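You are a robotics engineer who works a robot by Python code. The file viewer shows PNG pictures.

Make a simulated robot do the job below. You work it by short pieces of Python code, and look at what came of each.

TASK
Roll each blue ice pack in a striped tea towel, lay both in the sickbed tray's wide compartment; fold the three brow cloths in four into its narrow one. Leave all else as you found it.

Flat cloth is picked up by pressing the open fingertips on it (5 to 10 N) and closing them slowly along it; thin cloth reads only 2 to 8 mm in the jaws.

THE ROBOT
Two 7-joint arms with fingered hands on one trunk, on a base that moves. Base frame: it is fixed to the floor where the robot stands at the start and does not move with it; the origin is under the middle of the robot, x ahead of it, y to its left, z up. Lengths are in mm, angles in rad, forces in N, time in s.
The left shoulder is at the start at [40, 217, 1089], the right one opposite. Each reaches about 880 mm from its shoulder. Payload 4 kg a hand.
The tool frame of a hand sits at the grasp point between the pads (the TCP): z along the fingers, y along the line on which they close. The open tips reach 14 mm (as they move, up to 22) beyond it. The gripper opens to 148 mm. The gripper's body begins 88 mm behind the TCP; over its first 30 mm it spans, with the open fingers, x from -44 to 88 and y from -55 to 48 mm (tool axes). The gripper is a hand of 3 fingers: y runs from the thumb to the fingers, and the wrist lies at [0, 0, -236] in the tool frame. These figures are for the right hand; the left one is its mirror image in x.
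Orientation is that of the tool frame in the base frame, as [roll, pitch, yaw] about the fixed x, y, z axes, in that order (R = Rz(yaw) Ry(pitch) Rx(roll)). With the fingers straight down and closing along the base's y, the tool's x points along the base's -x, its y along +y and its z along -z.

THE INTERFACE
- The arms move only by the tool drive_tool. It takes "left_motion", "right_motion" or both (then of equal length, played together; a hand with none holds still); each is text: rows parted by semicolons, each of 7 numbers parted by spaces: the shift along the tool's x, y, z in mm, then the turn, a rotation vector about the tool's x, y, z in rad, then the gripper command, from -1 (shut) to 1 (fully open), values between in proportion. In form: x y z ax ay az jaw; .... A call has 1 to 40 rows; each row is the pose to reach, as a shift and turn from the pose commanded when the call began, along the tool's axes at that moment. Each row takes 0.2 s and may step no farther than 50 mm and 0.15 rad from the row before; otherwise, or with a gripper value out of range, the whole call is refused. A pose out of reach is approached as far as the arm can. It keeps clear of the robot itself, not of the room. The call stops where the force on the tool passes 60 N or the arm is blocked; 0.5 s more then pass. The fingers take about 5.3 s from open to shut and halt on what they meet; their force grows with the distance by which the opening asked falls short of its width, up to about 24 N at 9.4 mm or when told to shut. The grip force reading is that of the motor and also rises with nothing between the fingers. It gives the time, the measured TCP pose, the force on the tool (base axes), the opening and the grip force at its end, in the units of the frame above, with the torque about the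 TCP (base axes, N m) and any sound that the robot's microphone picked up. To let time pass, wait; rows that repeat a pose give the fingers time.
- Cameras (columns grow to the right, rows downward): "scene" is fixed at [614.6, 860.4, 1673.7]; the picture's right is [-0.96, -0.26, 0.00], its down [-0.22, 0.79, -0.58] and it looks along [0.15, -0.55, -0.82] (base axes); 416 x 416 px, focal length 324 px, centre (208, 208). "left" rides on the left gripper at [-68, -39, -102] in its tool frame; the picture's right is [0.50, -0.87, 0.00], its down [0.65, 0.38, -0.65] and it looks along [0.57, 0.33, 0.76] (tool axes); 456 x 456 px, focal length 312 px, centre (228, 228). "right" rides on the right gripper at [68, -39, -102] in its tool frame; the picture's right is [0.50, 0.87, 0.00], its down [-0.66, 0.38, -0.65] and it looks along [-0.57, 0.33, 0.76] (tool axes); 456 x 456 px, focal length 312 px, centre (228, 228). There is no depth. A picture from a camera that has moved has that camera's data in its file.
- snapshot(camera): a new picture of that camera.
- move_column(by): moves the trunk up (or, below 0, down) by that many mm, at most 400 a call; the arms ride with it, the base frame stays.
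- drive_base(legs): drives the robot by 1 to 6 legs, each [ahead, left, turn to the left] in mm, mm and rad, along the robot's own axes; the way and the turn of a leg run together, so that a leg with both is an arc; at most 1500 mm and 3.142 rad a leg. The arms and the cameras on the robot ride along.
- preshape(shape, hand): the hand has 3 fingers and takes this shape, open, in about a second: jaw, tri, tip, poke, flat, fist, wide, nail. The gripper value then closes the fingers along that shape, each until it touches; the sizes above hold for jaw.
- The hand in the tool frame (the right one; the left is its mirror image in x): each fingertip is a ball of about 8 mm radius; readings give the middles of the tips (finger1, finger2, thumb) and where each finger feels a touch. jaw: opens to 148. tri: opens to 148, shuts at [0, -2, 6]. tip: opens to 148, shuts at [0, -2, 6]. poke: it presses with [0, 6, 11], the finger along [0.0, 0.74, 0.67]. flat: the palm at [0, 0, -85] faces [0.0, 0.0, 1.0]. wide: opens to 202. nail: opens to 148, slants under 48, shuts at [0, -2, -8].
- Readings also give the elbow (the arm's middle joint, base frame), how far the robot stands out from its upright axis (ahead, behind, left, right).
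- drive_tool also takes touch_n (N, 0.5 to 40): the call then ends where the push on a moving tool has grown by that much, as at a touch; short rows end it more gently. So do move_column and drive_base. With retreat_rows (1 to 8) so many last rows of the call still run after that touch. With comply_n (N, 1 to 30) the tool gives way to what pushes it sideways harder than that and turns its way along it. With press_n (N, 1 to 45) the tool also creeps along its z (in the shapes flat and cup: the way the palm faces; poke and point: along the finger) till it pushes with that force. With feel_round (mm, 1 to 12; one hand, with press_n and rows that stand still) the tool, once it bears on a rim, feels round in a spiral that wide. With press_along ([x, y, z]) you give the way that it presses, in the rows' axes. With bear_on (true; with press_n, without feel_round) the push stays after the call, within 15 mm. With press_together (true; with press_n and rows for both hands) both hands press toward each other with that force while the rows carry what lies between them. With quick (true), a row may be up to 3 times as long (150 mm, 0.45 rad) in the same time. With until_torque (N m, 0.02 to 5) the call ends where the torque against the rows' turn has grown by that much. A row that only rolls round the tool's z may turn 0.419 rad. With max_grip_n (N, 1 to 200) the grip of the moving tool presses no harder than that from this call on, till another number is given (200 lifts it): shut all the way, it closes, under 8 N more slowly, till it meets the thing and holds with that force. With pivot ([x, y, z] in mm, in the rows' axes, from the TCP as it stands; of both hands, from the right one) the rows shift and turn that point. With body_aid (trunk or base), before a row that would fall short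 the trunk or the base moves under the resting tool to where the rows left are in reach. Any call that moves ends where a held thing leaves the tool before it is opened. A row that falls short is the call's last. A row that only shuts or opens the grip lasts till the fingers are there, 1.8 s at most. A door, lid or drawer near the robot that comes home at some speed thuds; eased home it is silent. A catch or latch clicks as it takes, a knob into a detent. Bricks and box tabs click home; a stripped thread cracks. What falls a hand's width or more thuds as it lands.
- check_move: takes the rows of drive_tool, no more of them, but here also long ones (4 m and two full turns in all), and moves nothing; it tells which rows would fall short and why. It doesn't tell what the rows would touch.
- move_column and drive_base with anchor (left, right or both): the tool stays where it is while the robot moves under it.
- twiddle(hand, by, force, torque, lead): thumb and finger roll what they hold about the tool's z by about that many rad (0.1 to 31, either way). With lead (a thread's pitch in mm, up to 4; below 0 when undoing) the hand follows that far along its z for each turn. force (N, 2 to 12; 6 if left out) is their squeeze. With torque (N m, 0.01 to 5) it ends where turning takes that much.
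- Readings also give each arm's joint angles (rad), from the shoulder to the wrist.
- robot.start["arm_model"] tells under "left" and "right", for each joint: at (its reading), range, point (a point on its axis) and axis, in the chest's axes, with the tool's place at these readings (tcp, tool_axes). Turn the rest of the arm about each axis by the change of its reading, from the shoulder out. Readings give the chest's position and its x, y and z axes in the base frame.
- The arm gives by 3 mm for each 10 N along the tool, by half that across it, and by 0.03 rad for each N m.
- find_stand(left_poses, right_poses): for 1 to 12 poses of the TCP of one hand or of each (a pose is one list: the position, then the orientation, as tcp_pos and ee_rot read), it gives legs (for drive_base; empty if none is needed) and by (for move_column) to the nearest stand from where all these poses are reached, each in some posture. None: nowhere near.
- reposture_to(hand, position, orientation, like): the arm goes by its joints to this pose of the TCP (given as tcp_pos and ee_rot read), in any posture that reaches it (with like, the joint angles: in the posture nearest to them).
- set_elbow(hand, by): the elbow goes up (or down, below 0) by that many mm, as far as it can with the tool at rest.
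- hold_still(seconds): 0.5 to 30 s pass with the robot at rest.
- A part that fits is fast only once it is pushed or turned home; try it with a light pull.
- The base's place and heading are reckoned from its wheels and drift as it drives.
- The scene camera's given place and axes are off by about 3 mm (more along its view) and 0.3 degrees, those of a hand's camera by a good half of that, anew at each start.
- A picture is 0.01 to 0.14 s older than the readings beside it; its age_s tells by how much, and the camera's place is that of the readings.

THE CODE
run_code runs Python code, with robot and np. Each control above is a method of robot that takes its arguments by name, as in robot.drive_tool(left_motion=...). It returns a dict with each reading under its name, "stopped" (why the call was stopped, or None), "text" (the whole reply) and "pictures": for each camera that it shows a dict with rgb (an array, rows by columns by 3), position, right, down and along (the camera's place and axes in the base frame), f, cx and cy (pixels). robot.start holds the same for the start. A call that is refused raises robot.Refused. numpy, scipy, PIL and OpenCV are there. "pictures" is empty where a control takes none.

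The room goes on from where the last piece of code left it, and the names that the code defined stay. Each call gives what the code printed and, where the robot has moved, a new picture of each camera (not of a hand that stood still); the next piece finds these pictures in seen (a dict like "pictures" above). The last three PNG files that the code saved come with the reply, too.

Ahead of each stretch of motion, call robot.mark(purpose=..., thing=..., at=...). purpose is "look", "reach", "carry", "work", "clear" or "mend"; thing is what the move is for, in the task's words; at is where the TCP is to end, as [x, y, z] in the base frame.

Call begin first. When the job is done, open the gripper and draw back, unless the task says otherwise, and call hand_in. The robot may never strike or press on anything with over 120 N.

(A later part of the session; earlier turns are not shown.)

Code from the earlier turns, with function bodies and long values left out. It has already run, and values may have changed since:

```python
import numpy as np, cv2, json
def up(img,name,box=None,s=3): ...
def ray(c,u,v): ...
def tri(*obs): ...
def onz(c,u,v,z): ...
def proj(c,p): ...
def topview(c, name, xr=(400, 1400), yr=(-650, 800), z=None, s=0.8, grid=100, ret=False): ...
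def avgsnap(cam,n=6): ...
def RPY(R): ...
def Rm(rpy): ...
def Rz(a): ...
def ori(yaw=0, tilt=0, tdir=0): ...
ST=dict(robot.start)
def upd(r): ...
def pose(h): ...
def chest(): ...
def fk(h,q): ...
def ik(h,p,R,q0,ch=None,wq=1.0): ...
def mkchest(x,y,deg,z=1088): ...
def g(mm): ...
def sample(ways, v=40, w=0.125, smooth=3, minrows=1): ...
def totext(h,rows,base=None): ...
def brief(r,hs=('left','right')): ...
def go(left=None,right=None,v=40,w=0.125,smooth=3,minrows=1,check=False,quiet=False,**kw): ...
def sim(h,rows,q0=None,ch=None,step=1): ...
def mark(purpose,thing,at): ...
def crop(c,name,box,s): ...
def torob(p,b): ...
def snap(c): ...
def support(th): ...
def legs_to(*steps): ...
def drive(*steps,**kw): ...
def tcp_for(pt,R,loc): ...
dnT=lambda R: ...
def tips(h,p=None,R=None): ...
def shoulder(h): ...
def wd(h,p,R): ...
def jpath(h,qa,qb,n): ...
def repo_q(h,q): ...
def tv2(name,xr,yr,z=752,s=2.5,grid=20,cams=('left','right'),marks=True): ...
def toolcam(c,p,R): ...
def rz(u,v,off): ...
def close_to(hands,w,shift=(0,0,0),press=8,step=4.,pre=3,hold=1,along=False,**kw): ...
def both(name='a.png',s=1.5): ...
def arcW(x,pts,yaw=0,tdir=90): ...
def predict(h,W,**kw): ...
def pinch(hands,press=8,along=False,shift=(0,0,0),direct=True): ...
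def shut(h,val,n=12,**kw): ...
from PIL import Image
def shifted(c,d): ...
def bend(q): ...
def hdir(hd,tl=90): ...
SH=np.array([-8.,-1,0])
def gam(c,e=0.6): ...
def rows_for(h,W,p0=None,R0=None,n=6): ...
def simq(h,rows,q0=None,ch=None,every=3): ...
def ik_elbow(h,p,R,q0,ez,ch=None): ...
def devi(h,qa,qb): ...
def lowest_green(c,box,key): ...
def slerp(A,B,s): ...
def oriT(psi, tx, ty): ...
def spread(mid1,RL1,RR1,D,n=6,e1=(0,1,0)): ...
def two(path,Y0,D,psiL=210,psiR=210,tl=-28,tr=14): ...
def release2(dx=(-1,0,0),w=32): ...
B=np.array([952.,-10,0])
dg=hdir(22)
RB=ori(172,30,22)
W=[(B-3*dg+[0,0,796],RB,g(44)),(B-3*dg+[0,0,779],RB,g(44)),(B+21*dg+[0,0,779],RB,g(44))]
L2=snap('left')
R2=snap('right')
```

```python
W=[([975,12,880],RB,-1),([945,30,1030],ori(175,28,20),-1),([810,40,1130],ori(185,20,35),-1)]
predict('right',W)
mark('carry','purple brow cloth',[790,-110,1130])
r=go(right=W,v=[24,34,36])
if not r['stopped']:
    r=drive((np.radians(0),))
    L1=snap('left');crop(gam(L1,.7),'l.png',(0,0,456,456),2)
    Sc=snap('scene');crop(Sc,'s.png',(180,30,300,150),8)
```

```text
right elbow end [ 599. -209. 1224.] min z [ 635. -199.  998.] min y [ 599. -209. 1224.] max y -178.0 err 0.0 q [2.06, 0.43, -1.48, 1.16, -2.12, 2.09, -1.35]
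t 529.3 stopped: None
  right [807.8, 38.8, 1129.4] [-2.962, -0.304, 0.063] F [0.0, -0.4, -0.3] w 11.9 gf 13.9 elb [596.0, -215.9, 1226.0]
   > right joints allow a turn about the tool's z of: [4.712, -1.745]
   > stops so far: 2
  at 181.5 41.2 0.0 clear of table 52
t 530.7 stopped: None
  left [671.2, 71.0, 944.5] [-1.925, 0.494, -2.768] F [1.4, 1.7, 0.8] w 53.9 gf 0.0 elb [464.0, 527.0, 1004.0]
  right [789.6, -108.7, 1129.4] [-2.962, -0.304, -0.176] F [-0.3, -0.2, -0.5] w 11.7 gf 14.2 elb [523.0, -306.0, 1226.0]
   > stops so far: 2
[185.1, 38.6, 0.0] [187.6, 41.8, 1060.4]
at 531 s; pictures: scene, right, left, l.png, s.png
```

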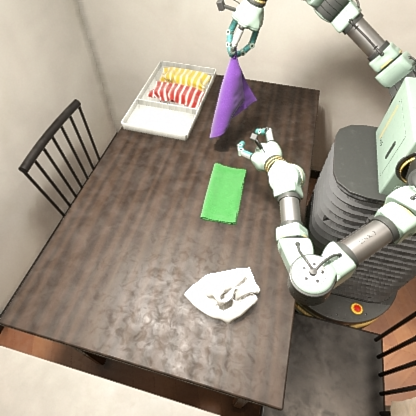

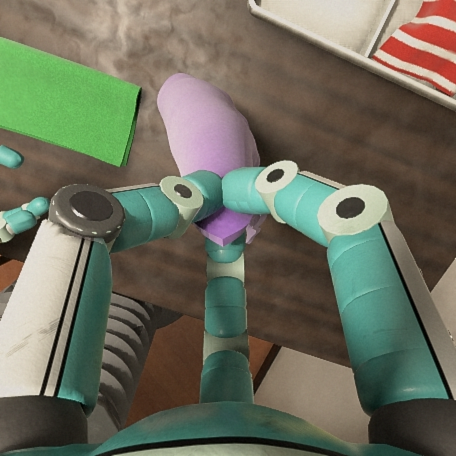

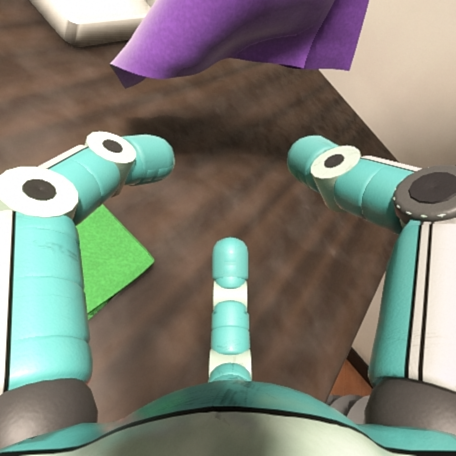

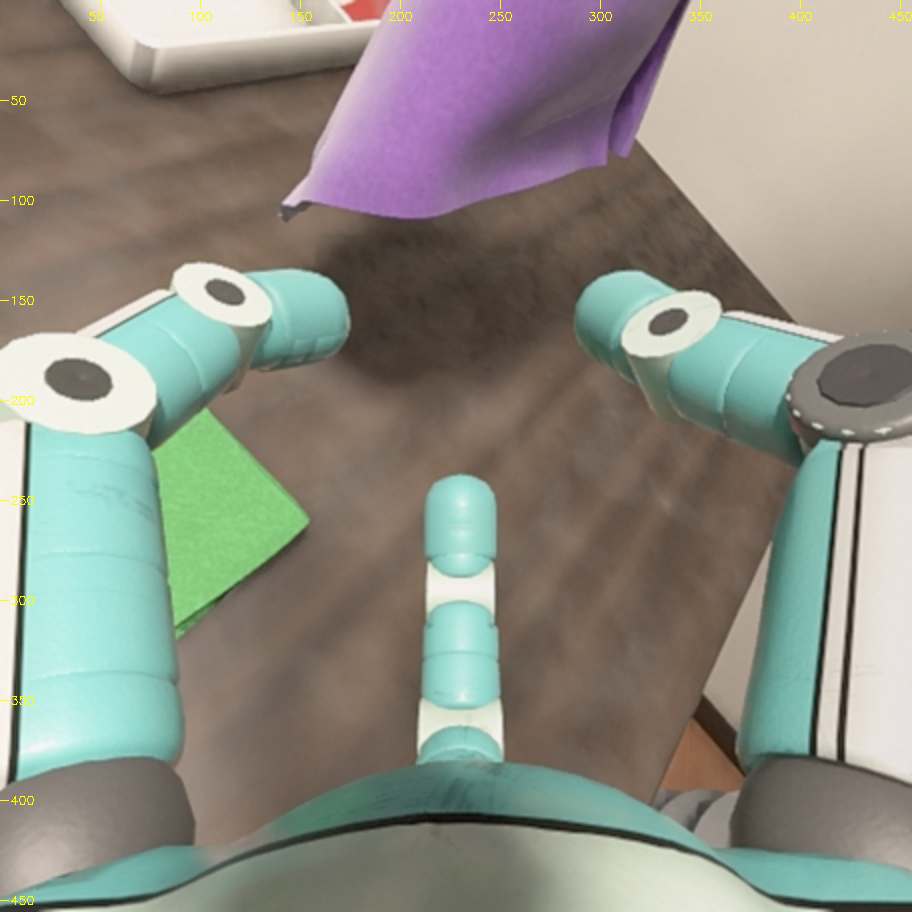

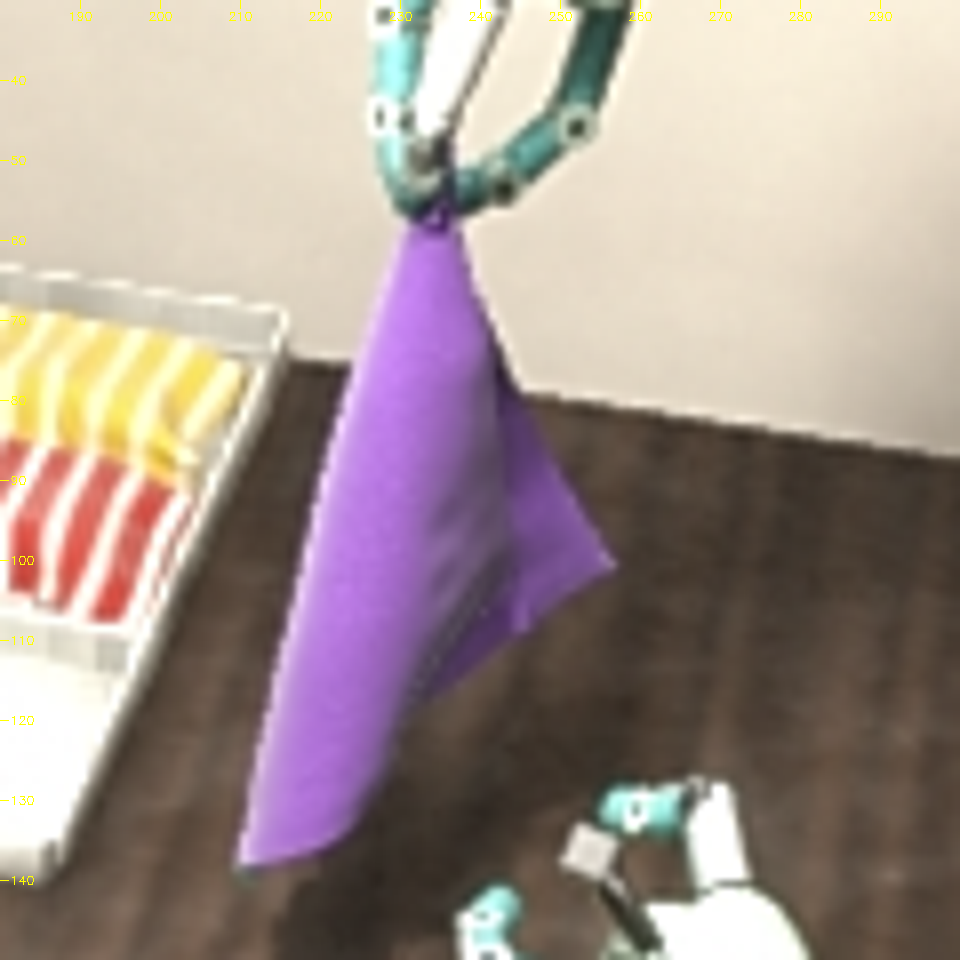

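```python
import time
time.sleep(2.0);snap('left');time.sleep(2.0)
L1=snap('left');R1=snap('right');Sc=snap('scene')
crop(gam(L1,.7),'l.png',(90,0,400,150),3.5)
crop(Sc,'s.png',(180,30,300,150),8)
crop(gam(R1,.8),'r.png',(130,50,330,280),4)
```

```text
at 535 s; pictures: l.png, s.png, r.png
```

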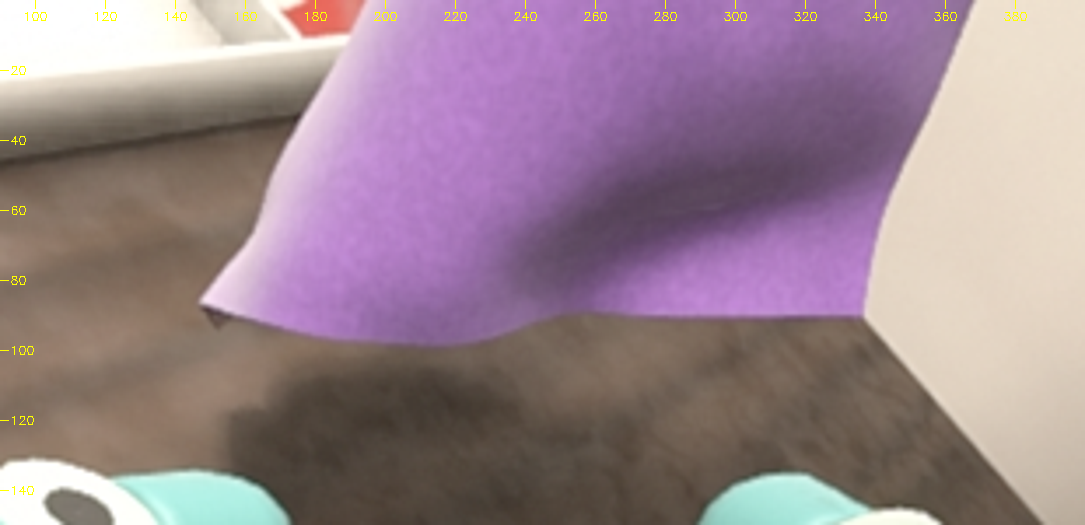

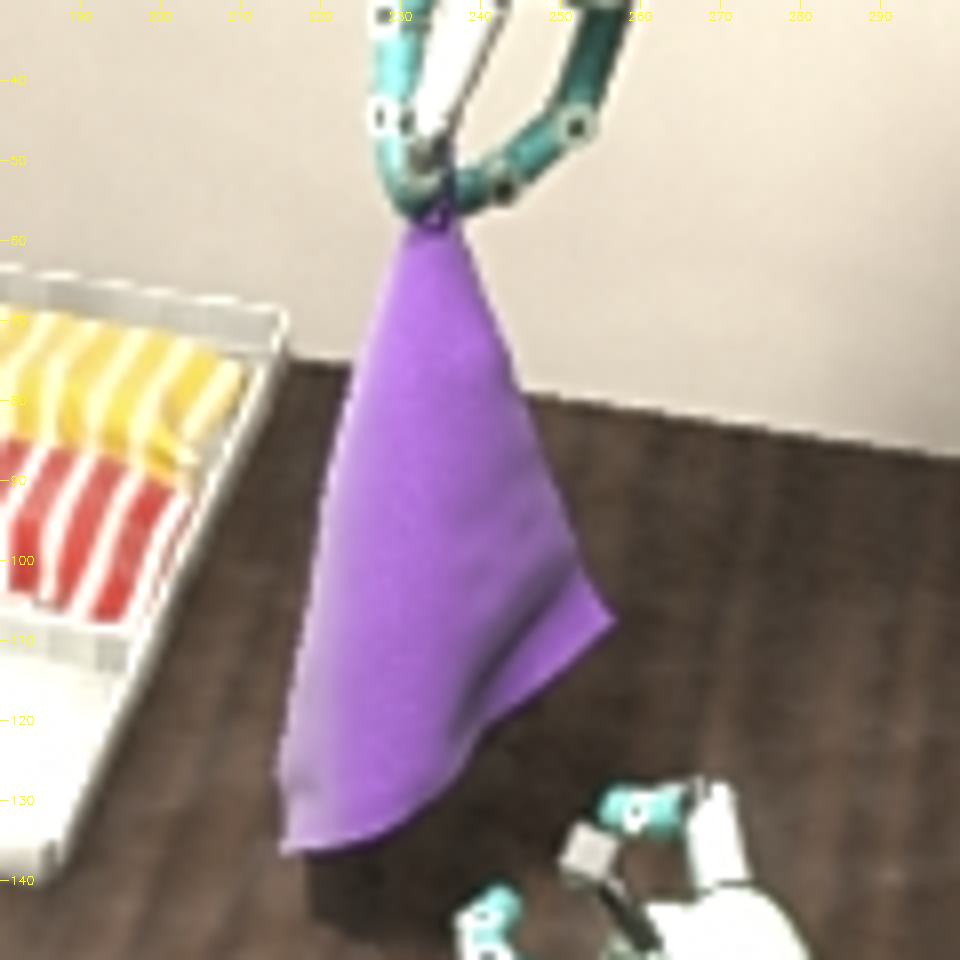

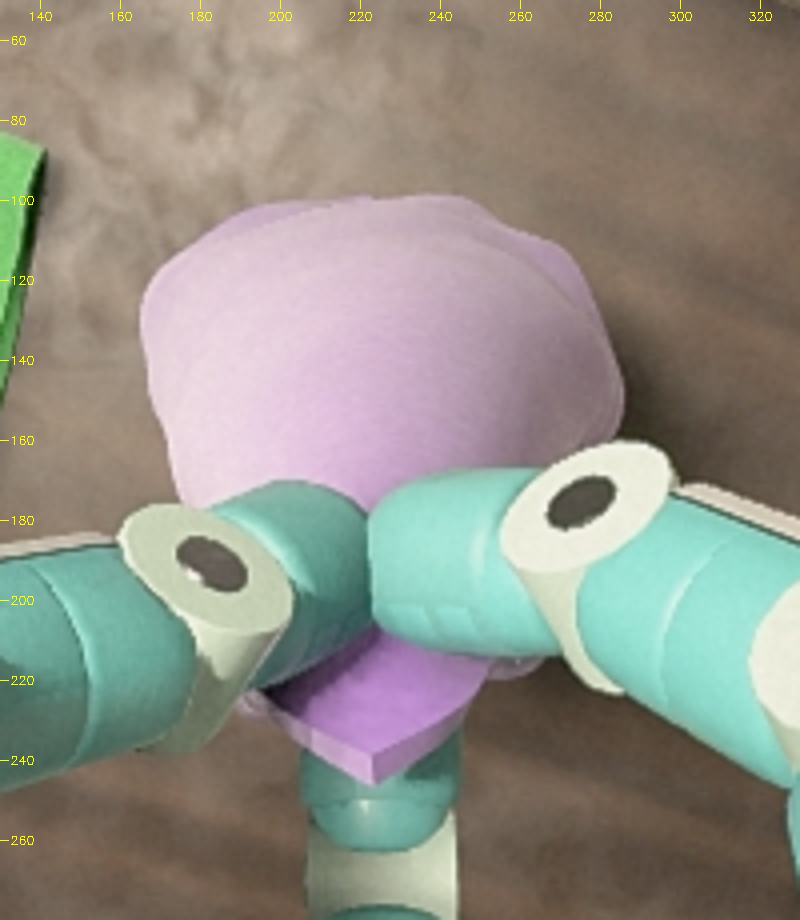

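```python
Ss=shifted(Sc,SH);pR,RR=pose('right')
K=tri((L1,337,91),(Ss,257,107.5));print(K,np.linalg.norm(K[0]-pR))
E=tri((L1,250,90),(Ss,241,121));print(E)
print(tri((L1,148,86),(Ss,215,137)))
off=Rz(np.radians(-90))@(K[0]-pR);print(off.round())
C=np.array([785,-105,1130.]);Kp=C+off
for hd in (-60,-70):
    RG=ori(hd+60,78,hd);d=hdir(hd,78)
    simq('left',rows_for('left',[(Kp-110*d,RG),(Kp+15*d+[0,0,15],RG)]),every=3)
```

```text
(array([ 691.3, -108.5,  936.6]), [0.1, 0.1]) 216.41342379806304
(array([734.8, -55.6, 910.2]), [1.4, 1.4])
(array([832.5, -71.3, 807.2]), [8.3, 8.3])
[   0.   98. -193.]
[701.0, 79.0, 952.0] err 0.0 [1.37, 0.91, -1.48, 2.15, -2.43, 0.39, 0.03] elbow [465.0, 527.0, 1014.0]
[762.0, 34.0, 955.0] err 0.0 [1.41, 0.73, -1.54, 1.9, -2.37, 0.25, 0.03] elbow [512.0, 477.0, 1016.0]
[793.0, -19.0, 949.0] err 0.0 [1.4, 0.56, -1.53, 1.74, -2.39, 0.26, 0.03] elbow [544.0, 425.0, 1009.0]
[710.0, 83.0, 952.0] err 0.0 [1.67, 0.89, -1.87, 2.05, -2.36, 0.05, 0.2] elbow [474.0, 523.0, 1077.0]
[769.0, 37.0, 955.0] err 0.0 [1.74, 0.66, -2.02, 1.71, -2.38, -0.29, 0.46] elbow [526.0, 459.0, 1099.0]
[790.0, -20.0, 949.0] err 0.0 [1.68, 0.51, -1.96, 1.59, -2.36, -0.24, 0.44] elbow [555.0, 410.0, 1086.0]
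at 535 s; pictures: none, as the robot has not moved
```

```python
C=np.array([790,-95,1130.])
for hd,tl in ((-55,68),(-62,68),(-62,74),(-70,66)):
    rot=hd+180-230;Kp=C+Rz(np.radians(rot))@(K[0]-pR)
    RG=ori(hd+60,tl,hd);d=hdir(hd,tl);print(hd,tl,Kp.round())
    simq('left',rows_for('left',[(Kp-110*d,RG),(Kp+15*d+[0,0,15],RG)]),every=4)
```

```text
-55 68 [816.  -0. 937.]
[700.0, 75.0, 956.0] err 0.0 [1.41, 0.89, -1.47, 2.18, -2.43, 0.54, 0.01] elbow [474.0, 521.0, 1025.0]
[790.0, 36.0, 962.0] err 0.0 [1.53, 0.66, -1.55, 1.83, -2.19, 0.51, -0.15] elbow [528.0, 459.0, 1050.0]
[824.0, -11.0, 947.0] err 0.0 [1.51, 0.5, -1.56, 1.65, -2.19, 0.47, -0.17] elbow [556.0, 408.0, 1041.0]
-62 68 [827.  -4. 937.]
[707.0, 76.0, 956.0] err 0.0 [1.48, 0.88, -1.54, 2.12, -2.27, 0.44, -0.08] elbow [476.0, 521.0, 1038.0]
[806.0, 35.0, 962.0] err 0.0 [1.5, 0.63, -1.5, 1.66, -1.61, 0.49, -0.79] elbow [534.0, 450.0, 1043.0]
[834.0, -16.0, 947.0] err 0.0 [1.48, 0.47, -1.51, 1.5, -1.62, 0.47, -0.8] elbow [560.0, 398.0, 1033.0]
-62 74 [827.  -4. 937.]
[707.0, 77.0, 952.0] err 0.0 [1.44, 0.89, -1.54, 2.13, -2.34, 0.39, -0.03] elbow [472.0, 523.0, 1029.0]
[806.0, 36.0, 958.0] err 0.0 [1.79, 0.6, -2.05, 1.68, -2.1, -0.13, 0.2] elbow [534.0, 441.0, 1118.0]
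[834.0, -17.0, 948.0] err 0.0 [1.74, 0.44, -2.02, 1.51, -2.08, -0.13, 0.22] elbow [562.0, 388.0, 1107.0]
-70 66 [839. -10. 937.]
[705.0, 74.0, 954.0] err 0.0 [1.51, 0.88, -1.59, 2.11, -2.19, 0.39, -0.14] elbow [476.0, 521.0, 1045.0]
[818.0, 49.0, 970.0] err 0.0 [1.44, 0.59, -1.33, 1.47, -1.34, 0.79, -1.34] elbow [540.0, 438.0, 1028.0]
[844.0, -23.0, 946.0] err 0.0 [1.43, 0.39, -1.36, 1.29, -1.36, 0.73, -1.34] elbow [568.0, 371.0, 1017.0]
at 535 s; pictures: none, as the robot has not moved
```

```python
C=np.array([785,-100,1120.]);hd,tl=-62,68;RG=ori(hd+60,tl,hd);d=hdir(hd,tl)
Kp=C+Rz(np.radians(-112))@(K[0]-pR)
WR=[(C,ori(59,16,-30),-1)];WL=[(Kp-125*d+[-12,0,0],RG,g(46))]
predict('right',WR);predict('left',WL)
mark('reach','purple brow cloth',WL[0][0])
r=go(left=WL,right=WR,v=30,w=0.11,smooth=6)
time.sleep(1.5)
L1=snap('left');R1=snap('right');Sc=snap('scene')
crop(gam(L1,.7),'l.png',(60,0,420,260),3)
crop(Sc,'s.png',(180,30,300,150),8)
```

```text
right elbow end [ 545. -241. 1227.] min z [ 530. -297. 1223.] min y [ 527. -303. 1225.] max y -241.0 err 0.0 q [2.04, 0.26, -1.46, 1.04, -2.54, 2.48, 0.33]
left elbow end [ 487.  511. 1060.] min z [ 466.  527. 1012.] min y [ 487.  511. 1060.] max y 527.0 err 0.0 q [1.57, 0.85, -1.56, 1.89, -1.59, 0.46, -0.75]
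t 541.1 stopped: None
  left [755.7, 92.9, 974.8] [-2.009, 0.485, -2.867] F [1.2, 1.9, 0.7] w 46.9 gf 0.0 elb [485.0, 511.0, 1090.0]
  right [785.1, -99.9, 1119.9] [-2.864, 0.002, -2.105] F [-0.4, -0.6, -0.4] w 11.0 gf 13.7 elb [536.0, -245.0, 1240.0]
   > left joints allow a turn about the tool's z of: [2.269, -6.283]
   > right joints allow a turn about the tool's z of: [2.793, -3.491]
   > stops so far: 2
at 542 s; pictures: scene, right, left, l.png, s.png
```

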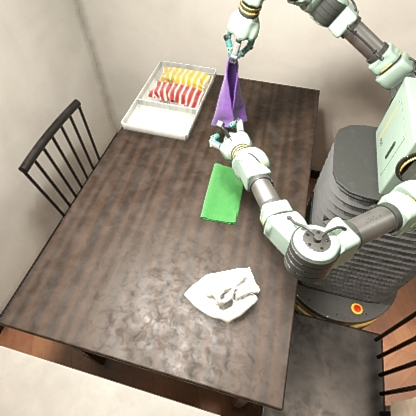

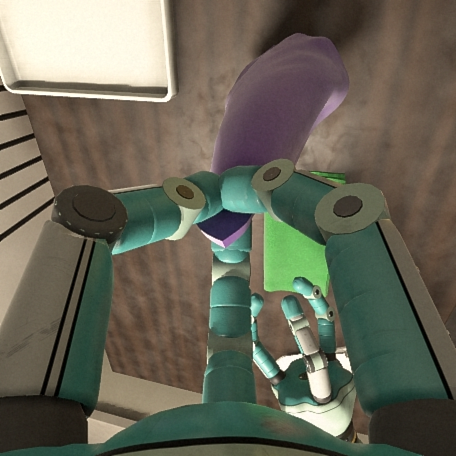

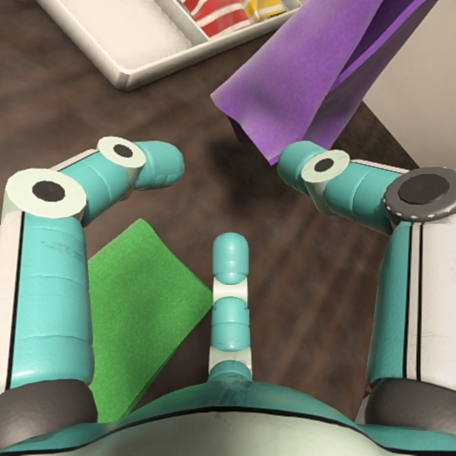

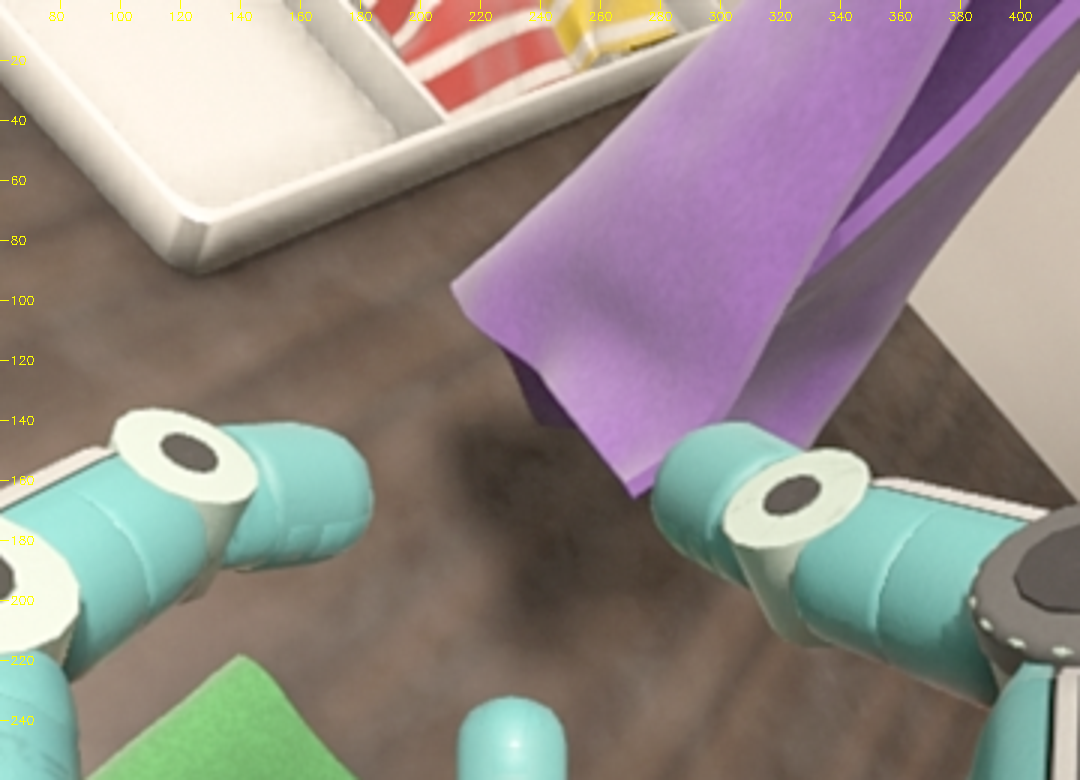

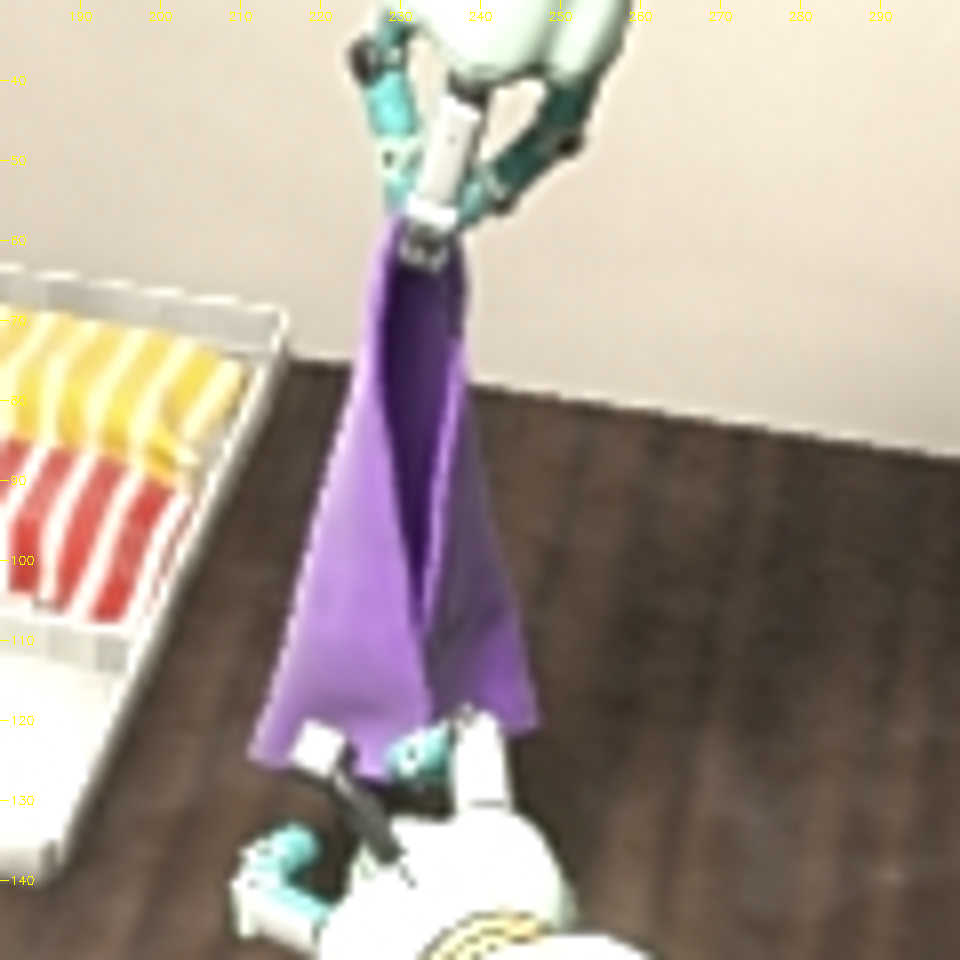

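```python
def film(cam,box,n=8,dt=0.25,s=2,name='f.png',cols=4):
    ims=[];ts=[]
    for k in range(n):
        r=robot.snapshot(camera=cam);c=r['pictures'][cam];ts.append(r.get('clock'))
        ims.append(np.array(Image.fromarray(gam(c,.8)['rgb']).crop(box).resize((int((box[2]-box[0])*s),int((box[3]-box[1])*s)),Image.BICUBIC)));time.sleep(dt)
    rows=[np.concatenate(ims[i:i+cols],1) for i in range(0,n,cols)]
    Image.fromarray(np.concatenate(rows,0)).save(name);print(ts)
film('scene',(195,45,275,145),s=3.5)
```

```text
[None, None, None, None, None, None, None, None]
at 542 s; pictures: f.png
```

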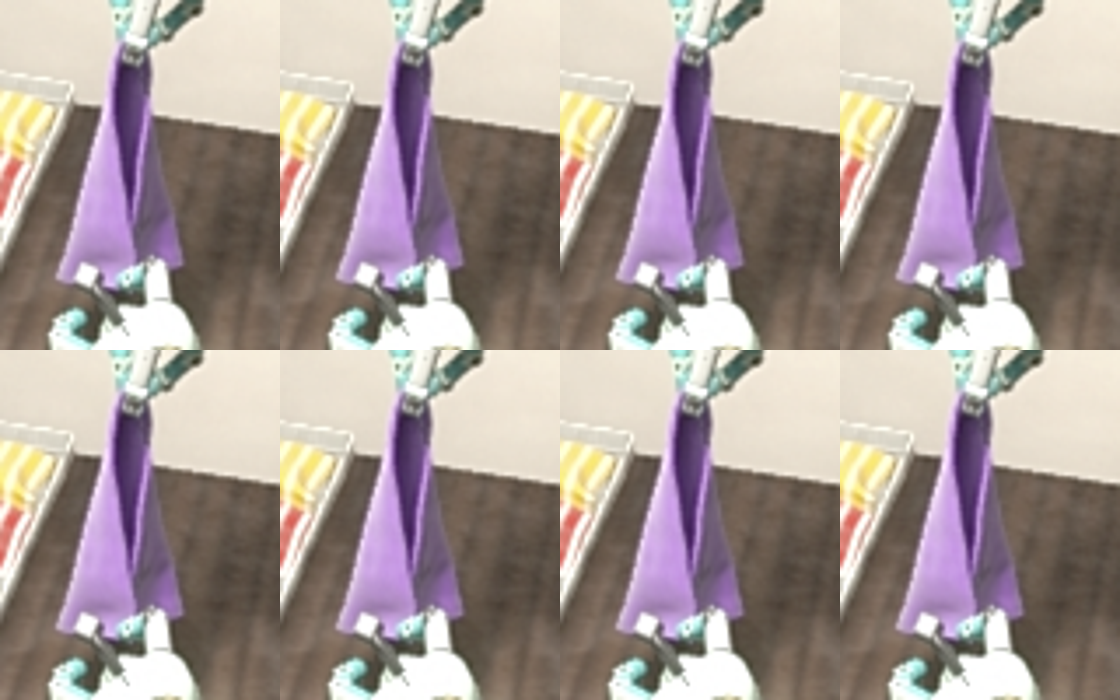

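```python
L1=avgsnap('left',3);R1=avgsnap('right',3);Sc=avgsnap('scene',4);Ss=shifted(Sc,SH);pR,RR=pose('right')
print('foldA',tri((L1,211,95),(Ss,211,124)))
print('cross',tri((L1,333,85),(Ss,232.5,108)))
o,d_=ray(L1,271,165)
for t in range(220,320,15):
    q=o+t*d_;print(t,q.round(),round(np.linalg.norm(q-pR)),np.round(proj(Ss,q),1),np.round(proj(R1,q)))
crop(gam(L1,.7),'l.png',(200,0,440,220),4.5)
crop(gam(R1,.6),'r.png',(190,20,400,300),3.5)
crop(Sc,'s.png',(205,90,255,140),16)
```

```text
foldA (array([847.5, -68.3, 865.7]), [4.9, 4.9])
cross (array([765.4, -22.3, 984.6]), [1.6, 1.6])
220 [757.   6. 933.] 217 [231.8 125.9] [294. 216.]
235 [757.  -6. 923.] 220 [232.4 126. ] [296. 203.]
250 [757. -17. 913.] 225 [232.9 126. ] [298. 189.]
265 [757. -29. 903.] 230 [233.5 126.1] [300. 176.]
280 [757. -40. 894.] 236 [234.  126.2] [302. 163.]
295 [757. -51. 884.] 243 [234.5 126.3] [303. 150.]
310 [757. -63. 874.] 250 [235.1 126.3] [305. 137.]
at 542 s; pictures: l.png, r.png, s.png
```

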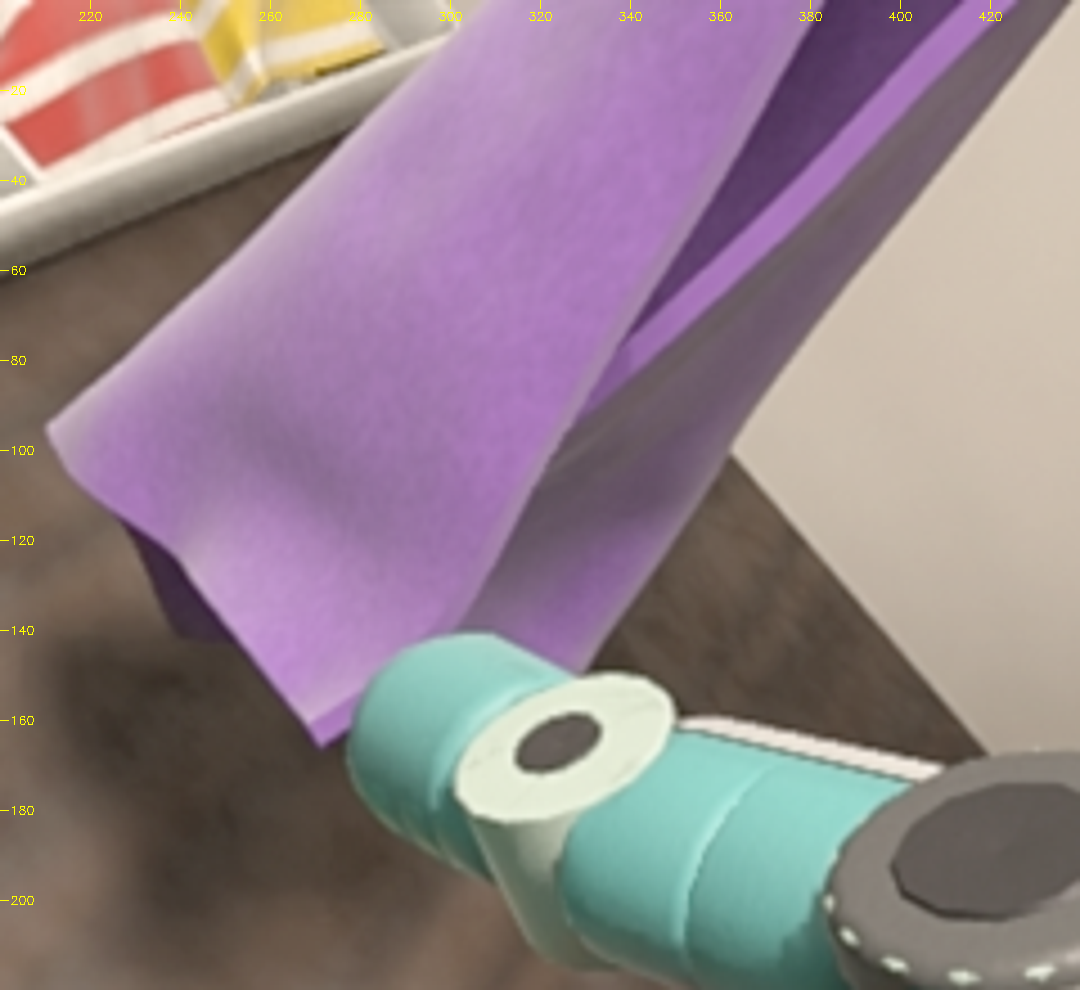

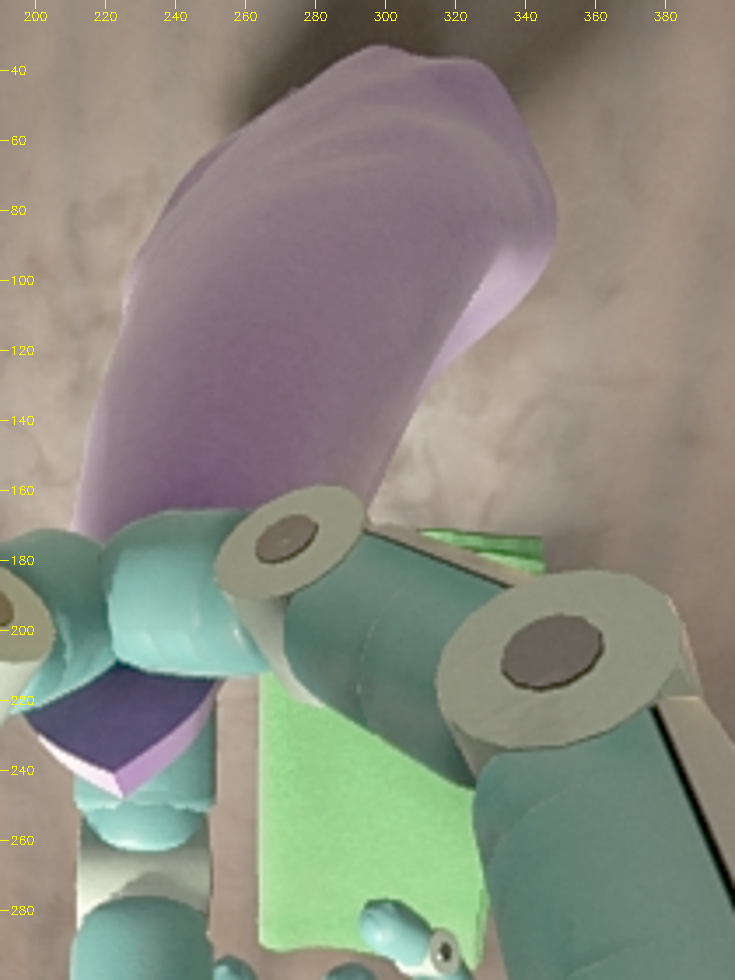

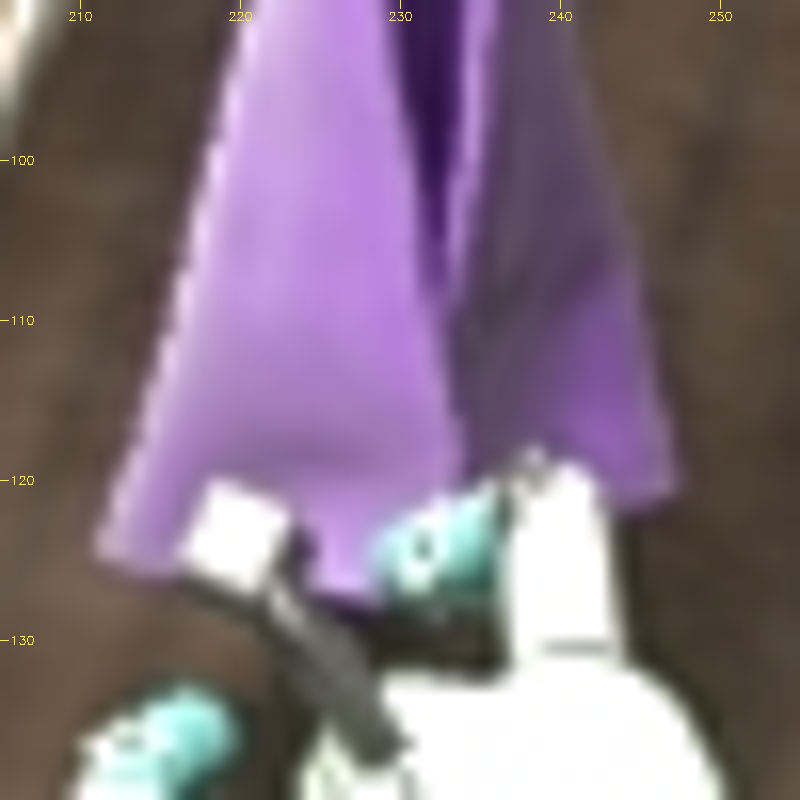

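```python
for psi,tl,z in ((70,24,1105),(78,26,1105),(85,26,1105),(78,32,1105)):
    for x in (785,740):
        q,e,pts=ik('right',[x,-115,z],ori(psi,tl,psi+210),np.array(ST['right_joint angles']));print(psi,tl,x,round(e,1),q.round(2),pts[3].round())
print(ST['right_joint angles'])
```

```text
70 24 785 0.0 [ 2.14  0.05 -1.94  0.74 -2.36  2.54 -0.13] [ 540. -165. 1247.]
70 24 740 0.0 [ 2.19  0.17 -1.88  1.09 -2.33  2.56  0.09] [ 527. -211. 1266.]
78 26 785 0.0 [ 2.15  0.1  -1.9   0.88 -2.36  2.47 -0.12] [ 538. -182. 1252.]
78 26 740 0.0 [ 2.2   0.2  -1.86  1.18 -2.34  2.51  0.05] [ 524. -221. 1268.]
85 26 785 0.0 [ 2.15  0.14 -1.85  0.98 -2.36  2.41 -0.13] [ 536. -200. 1254.]
85 26 740 0.0 [ 2.2   0.24 -1.82  1.25 -2.33  2.46  0.02] [ 522. -234. 1267.]
78 32 785 0.0 [ 2.16  0.07 -1.95  0.93 -2.4   2.47 -0.09] [ 536. -173. 1255.]
78 32 740 0.0 [ 2.22  0.16 -1.91  1.21 -2.37  2.51  0.07] [ 522. -208. 1273.]
[2.089, 0.274, -1.557, 1.061, -2.386, 2.391, 0.401]
at 542 s; pictures: none, as the robot has not moved
```

```python
mark('work','purple brow cloth',[785,-112,1112])
r=go(right=[([785,-112,1112],ori(76,27,-74),-1)],v=30,w=0.1,smooth=4)
time.sleep(2);snap('left');time.sleep(2)
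L1=snap('left');R1=snap('right');Sc=snap('scene')
crop(gam(L1,.7),'l.png',(60,0,420,260),3)
crop(Sc,'s.png',(180,30,300,150),8)
```

```text
t 544.9 stopped: None
  right [785.3, -111.7, 1111.7] [-2.892, -0.4, -1.871] F [-0.7, -0.5, -1.3] w 11.0 gf 13.7 elb [530.0, -172.1, 1261.0]
   > right joints allow a turn about the tool's z of: [3.316, -2.967]
   > stops so far: 2
at 545 s; pictures: scene, right, l.png, s.png
```

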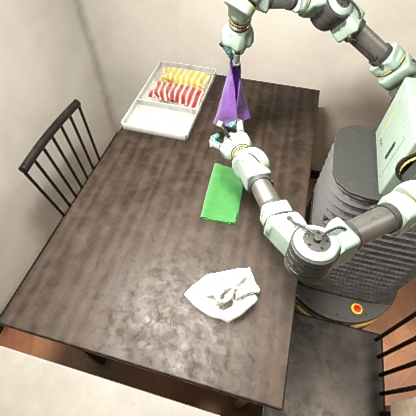

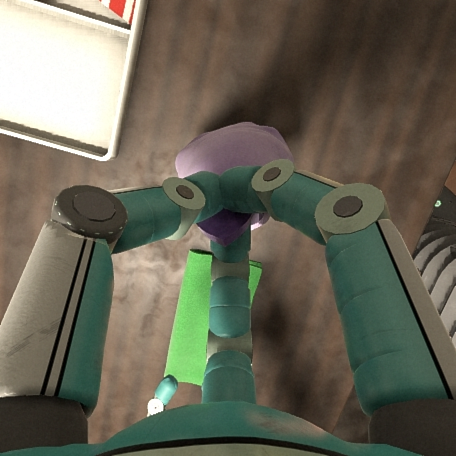

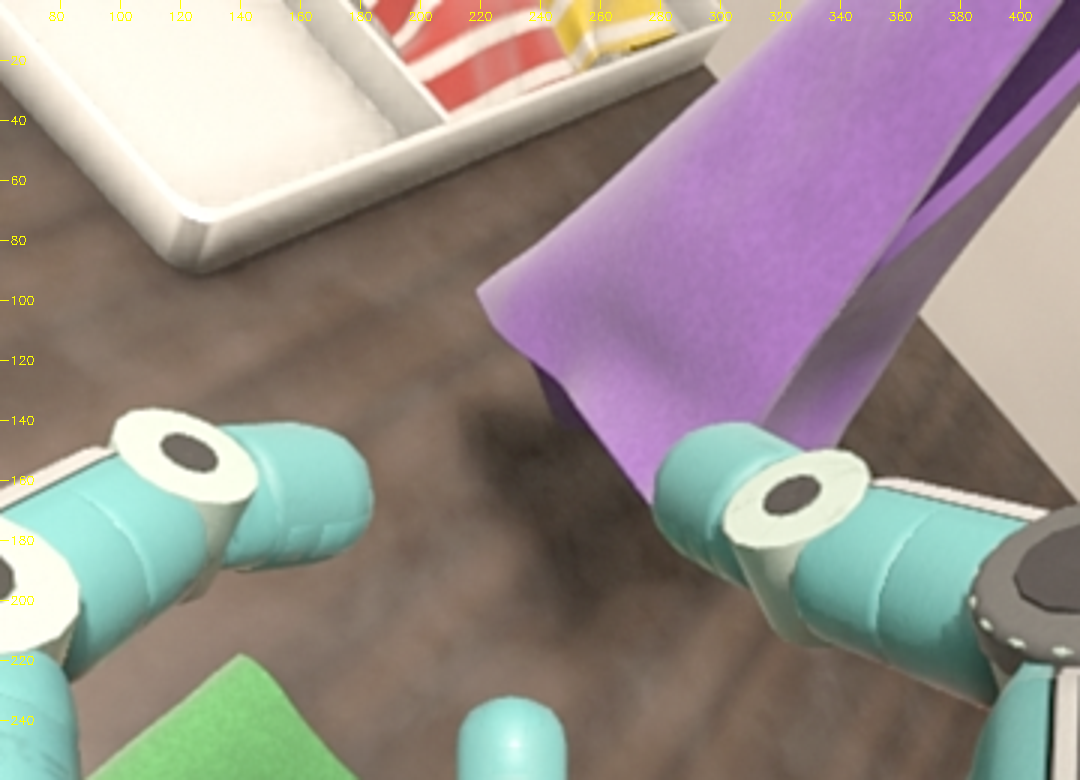

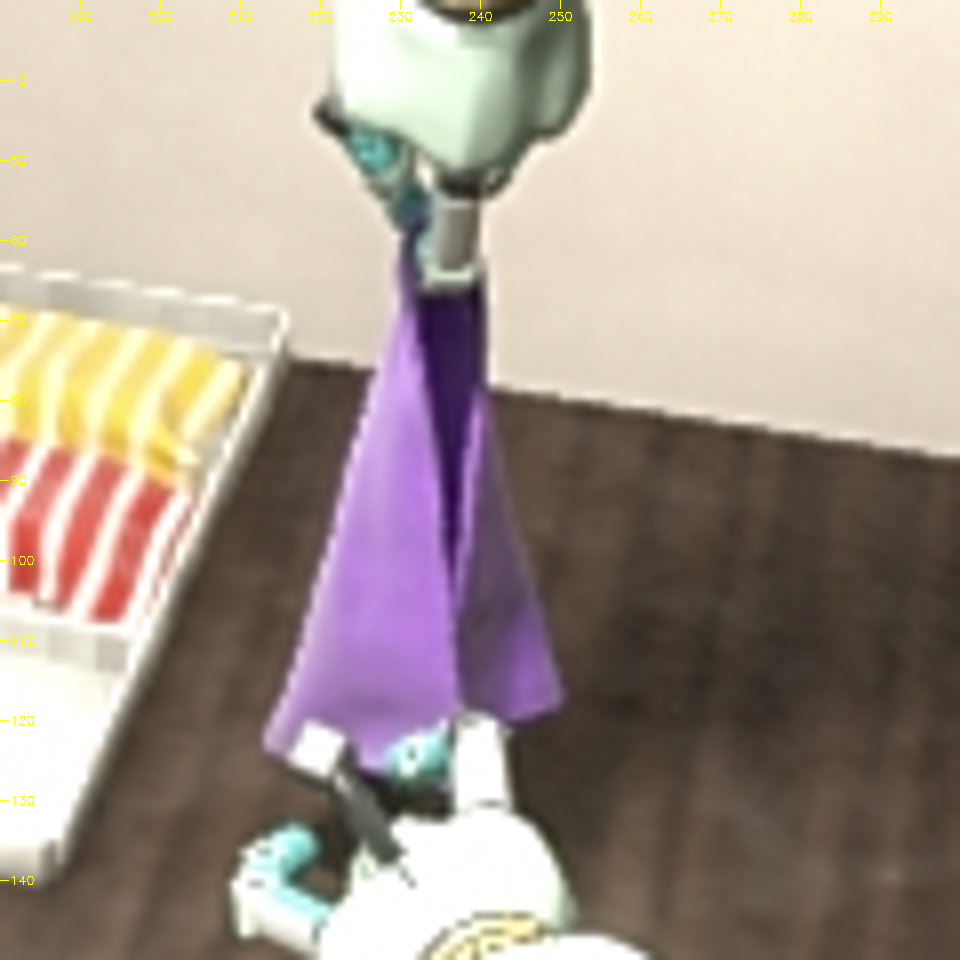

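```python
hd,tl=-72,70;RG=ori(hd+60,tl,hd);d=hdir(hd,tl)
Kp=np.array([755,-25,915.])
WL=[(Kp-80*d+[-14,-4,12],RG,g(40))];predict('left',WL)
mark('reach','purple brow cloth',WL[0][0])
r=go(left=WL,v=25,smooth=2)
L2=avgsnap('left',3);Sc=avgsnap('scene',3)
crop(gam(L2,.7),'l.png',(100,0,380,260),4)
crop(Sc,'s.png',(200,50,280,140),10);print(ST['left_joint angles'])
```

```text
left elbow end [ 504.  492. 1048.] min z [ 504.  492. 1048.] min y [ 504.  492. 1048.] max y 508.0 err 0.0 q [1.53, 0.77, -1.6, 1.91, -1.34, 0.38, -1.02]
t 546.5 stopped: None
  left [717.2, 42.4, 954.3] [-1.972, 0.484, -3.019] F [1.6, 2.2, 1.5] w 39.2 gf 0.0 elb [503.0, 493.0, 1056.0]
   > left joints allow a turn about the tool's z of: [1.92, -6.283]
   > stops so far: 2
[1.562, 0.775, -1.63, 1.929, -1.375, 0.36, -0.951]
at 547 s; pictures: scene, left, l.png, s.png
```

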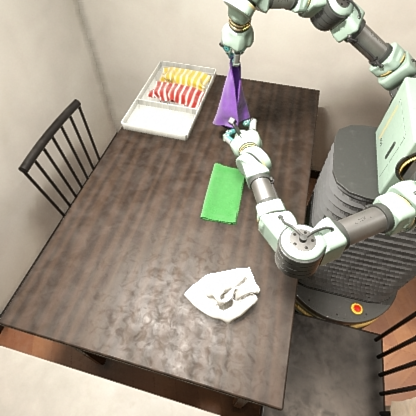

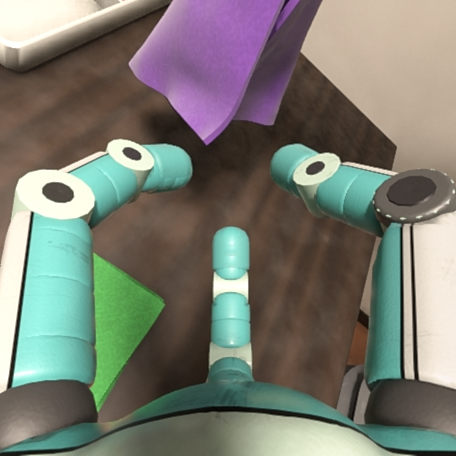

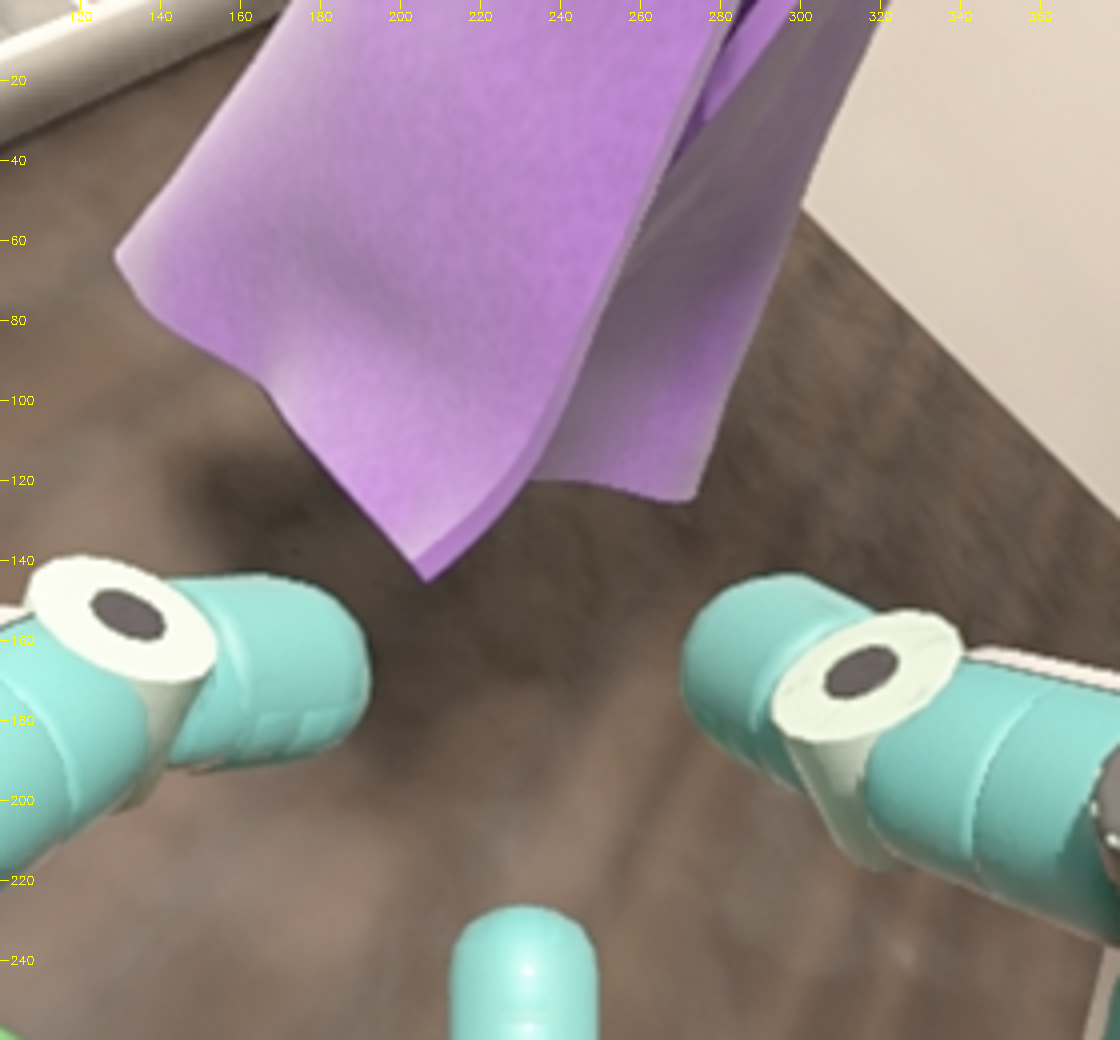

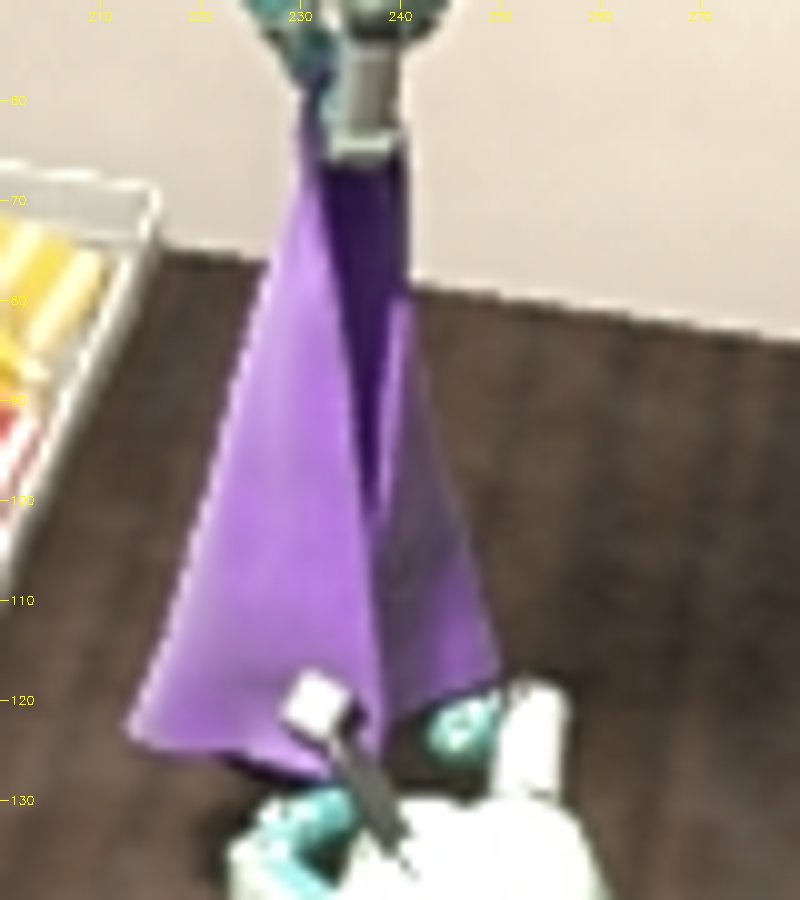

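```python
Ss=shifted(Sc,SH);pR,RR=pose('right')
print([np.round(proj(Ss,t),1) for t in tips('left')])
o,d_=ray(L2,205,143)
for t in range(170,260,12):
    q=o+t*d_;print(t,q.round(),round(np.linalg.norm(q-pR)),np.round(proj(Ss,q),1),np.round(proj(L1,q)))
print('kink',tri((L1,247,128),(L2,166,97)))
print('foldA',tri((L1,219,97),(L2,129,64)))
print('cross',tri((L1,364,73),(L2,277,28)),tri((L2,277,28),(Ss,237.5,103)))
print('foldB',tri((L2,273,125),(Ss,250,118)))
o,d_=ray(Ss,238,122)
for t in range(1130,1220,15):
    q=o+t*d_;print(t,q.round(),round(np.linalg.norm(q-pR)),np.round(proj(L2,q),1))
```

```text
[array([232.7, 129.9]), array([245.2, 136. ]), array([245.9, 122. ])]
170 [744.   2. 935.] 214 [235.7 125.2] [289. 174.]
182 [745.  -7. 927.] 216 [235.8 125.4] [286. 173.]
194 [746. -16. 919.] 219 [236.  125.6] [284. 172.]
206 [747. -24. 910.] 223 [236.1 125.8] [282. 172.]
218 [748. -33. 902.] 227 [236.2 126.1] [280. 171.]
230 [748. -41. 894.] 232 [236.3 126.3] [278. 171.]
242 [749. -50. 886.] 237 [236.5 126.5] [277. 170.]
254 [750. -59. 877.] 243 [236.6 126.7] [275. 170.]
kink (array([800.7, -83.6, 864.6]), [0.3, 0.3])
foldA (array([ 849.3, -103.4,  847.7]), [0.6, 0.6])
cross (array([757.3, -73. , 976.2]), [6.8, 6.8]) (array([755.4, -69.3, 971. ]), [0.9, 0.9])
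foldB (array([ 713.8, -110.2,  889.9]), [5.2, 5.2])
1130 [737.   1. 950.] 203 [228.3 133.7]
1145 [739. -10. 941.] 205 [226.5 132.2]
1160 [741. -21. 931.] 207 [225.  130.9]
1175 [743. -33. 921.] 211 [223.7 129.8]
1190 [744. -44. 912.] 215 [222.6 128.8]
1205 [746. -56. 902.] 221 [221.6 128. ]
at 547 s; pictures: none, as the robot has not moved
```

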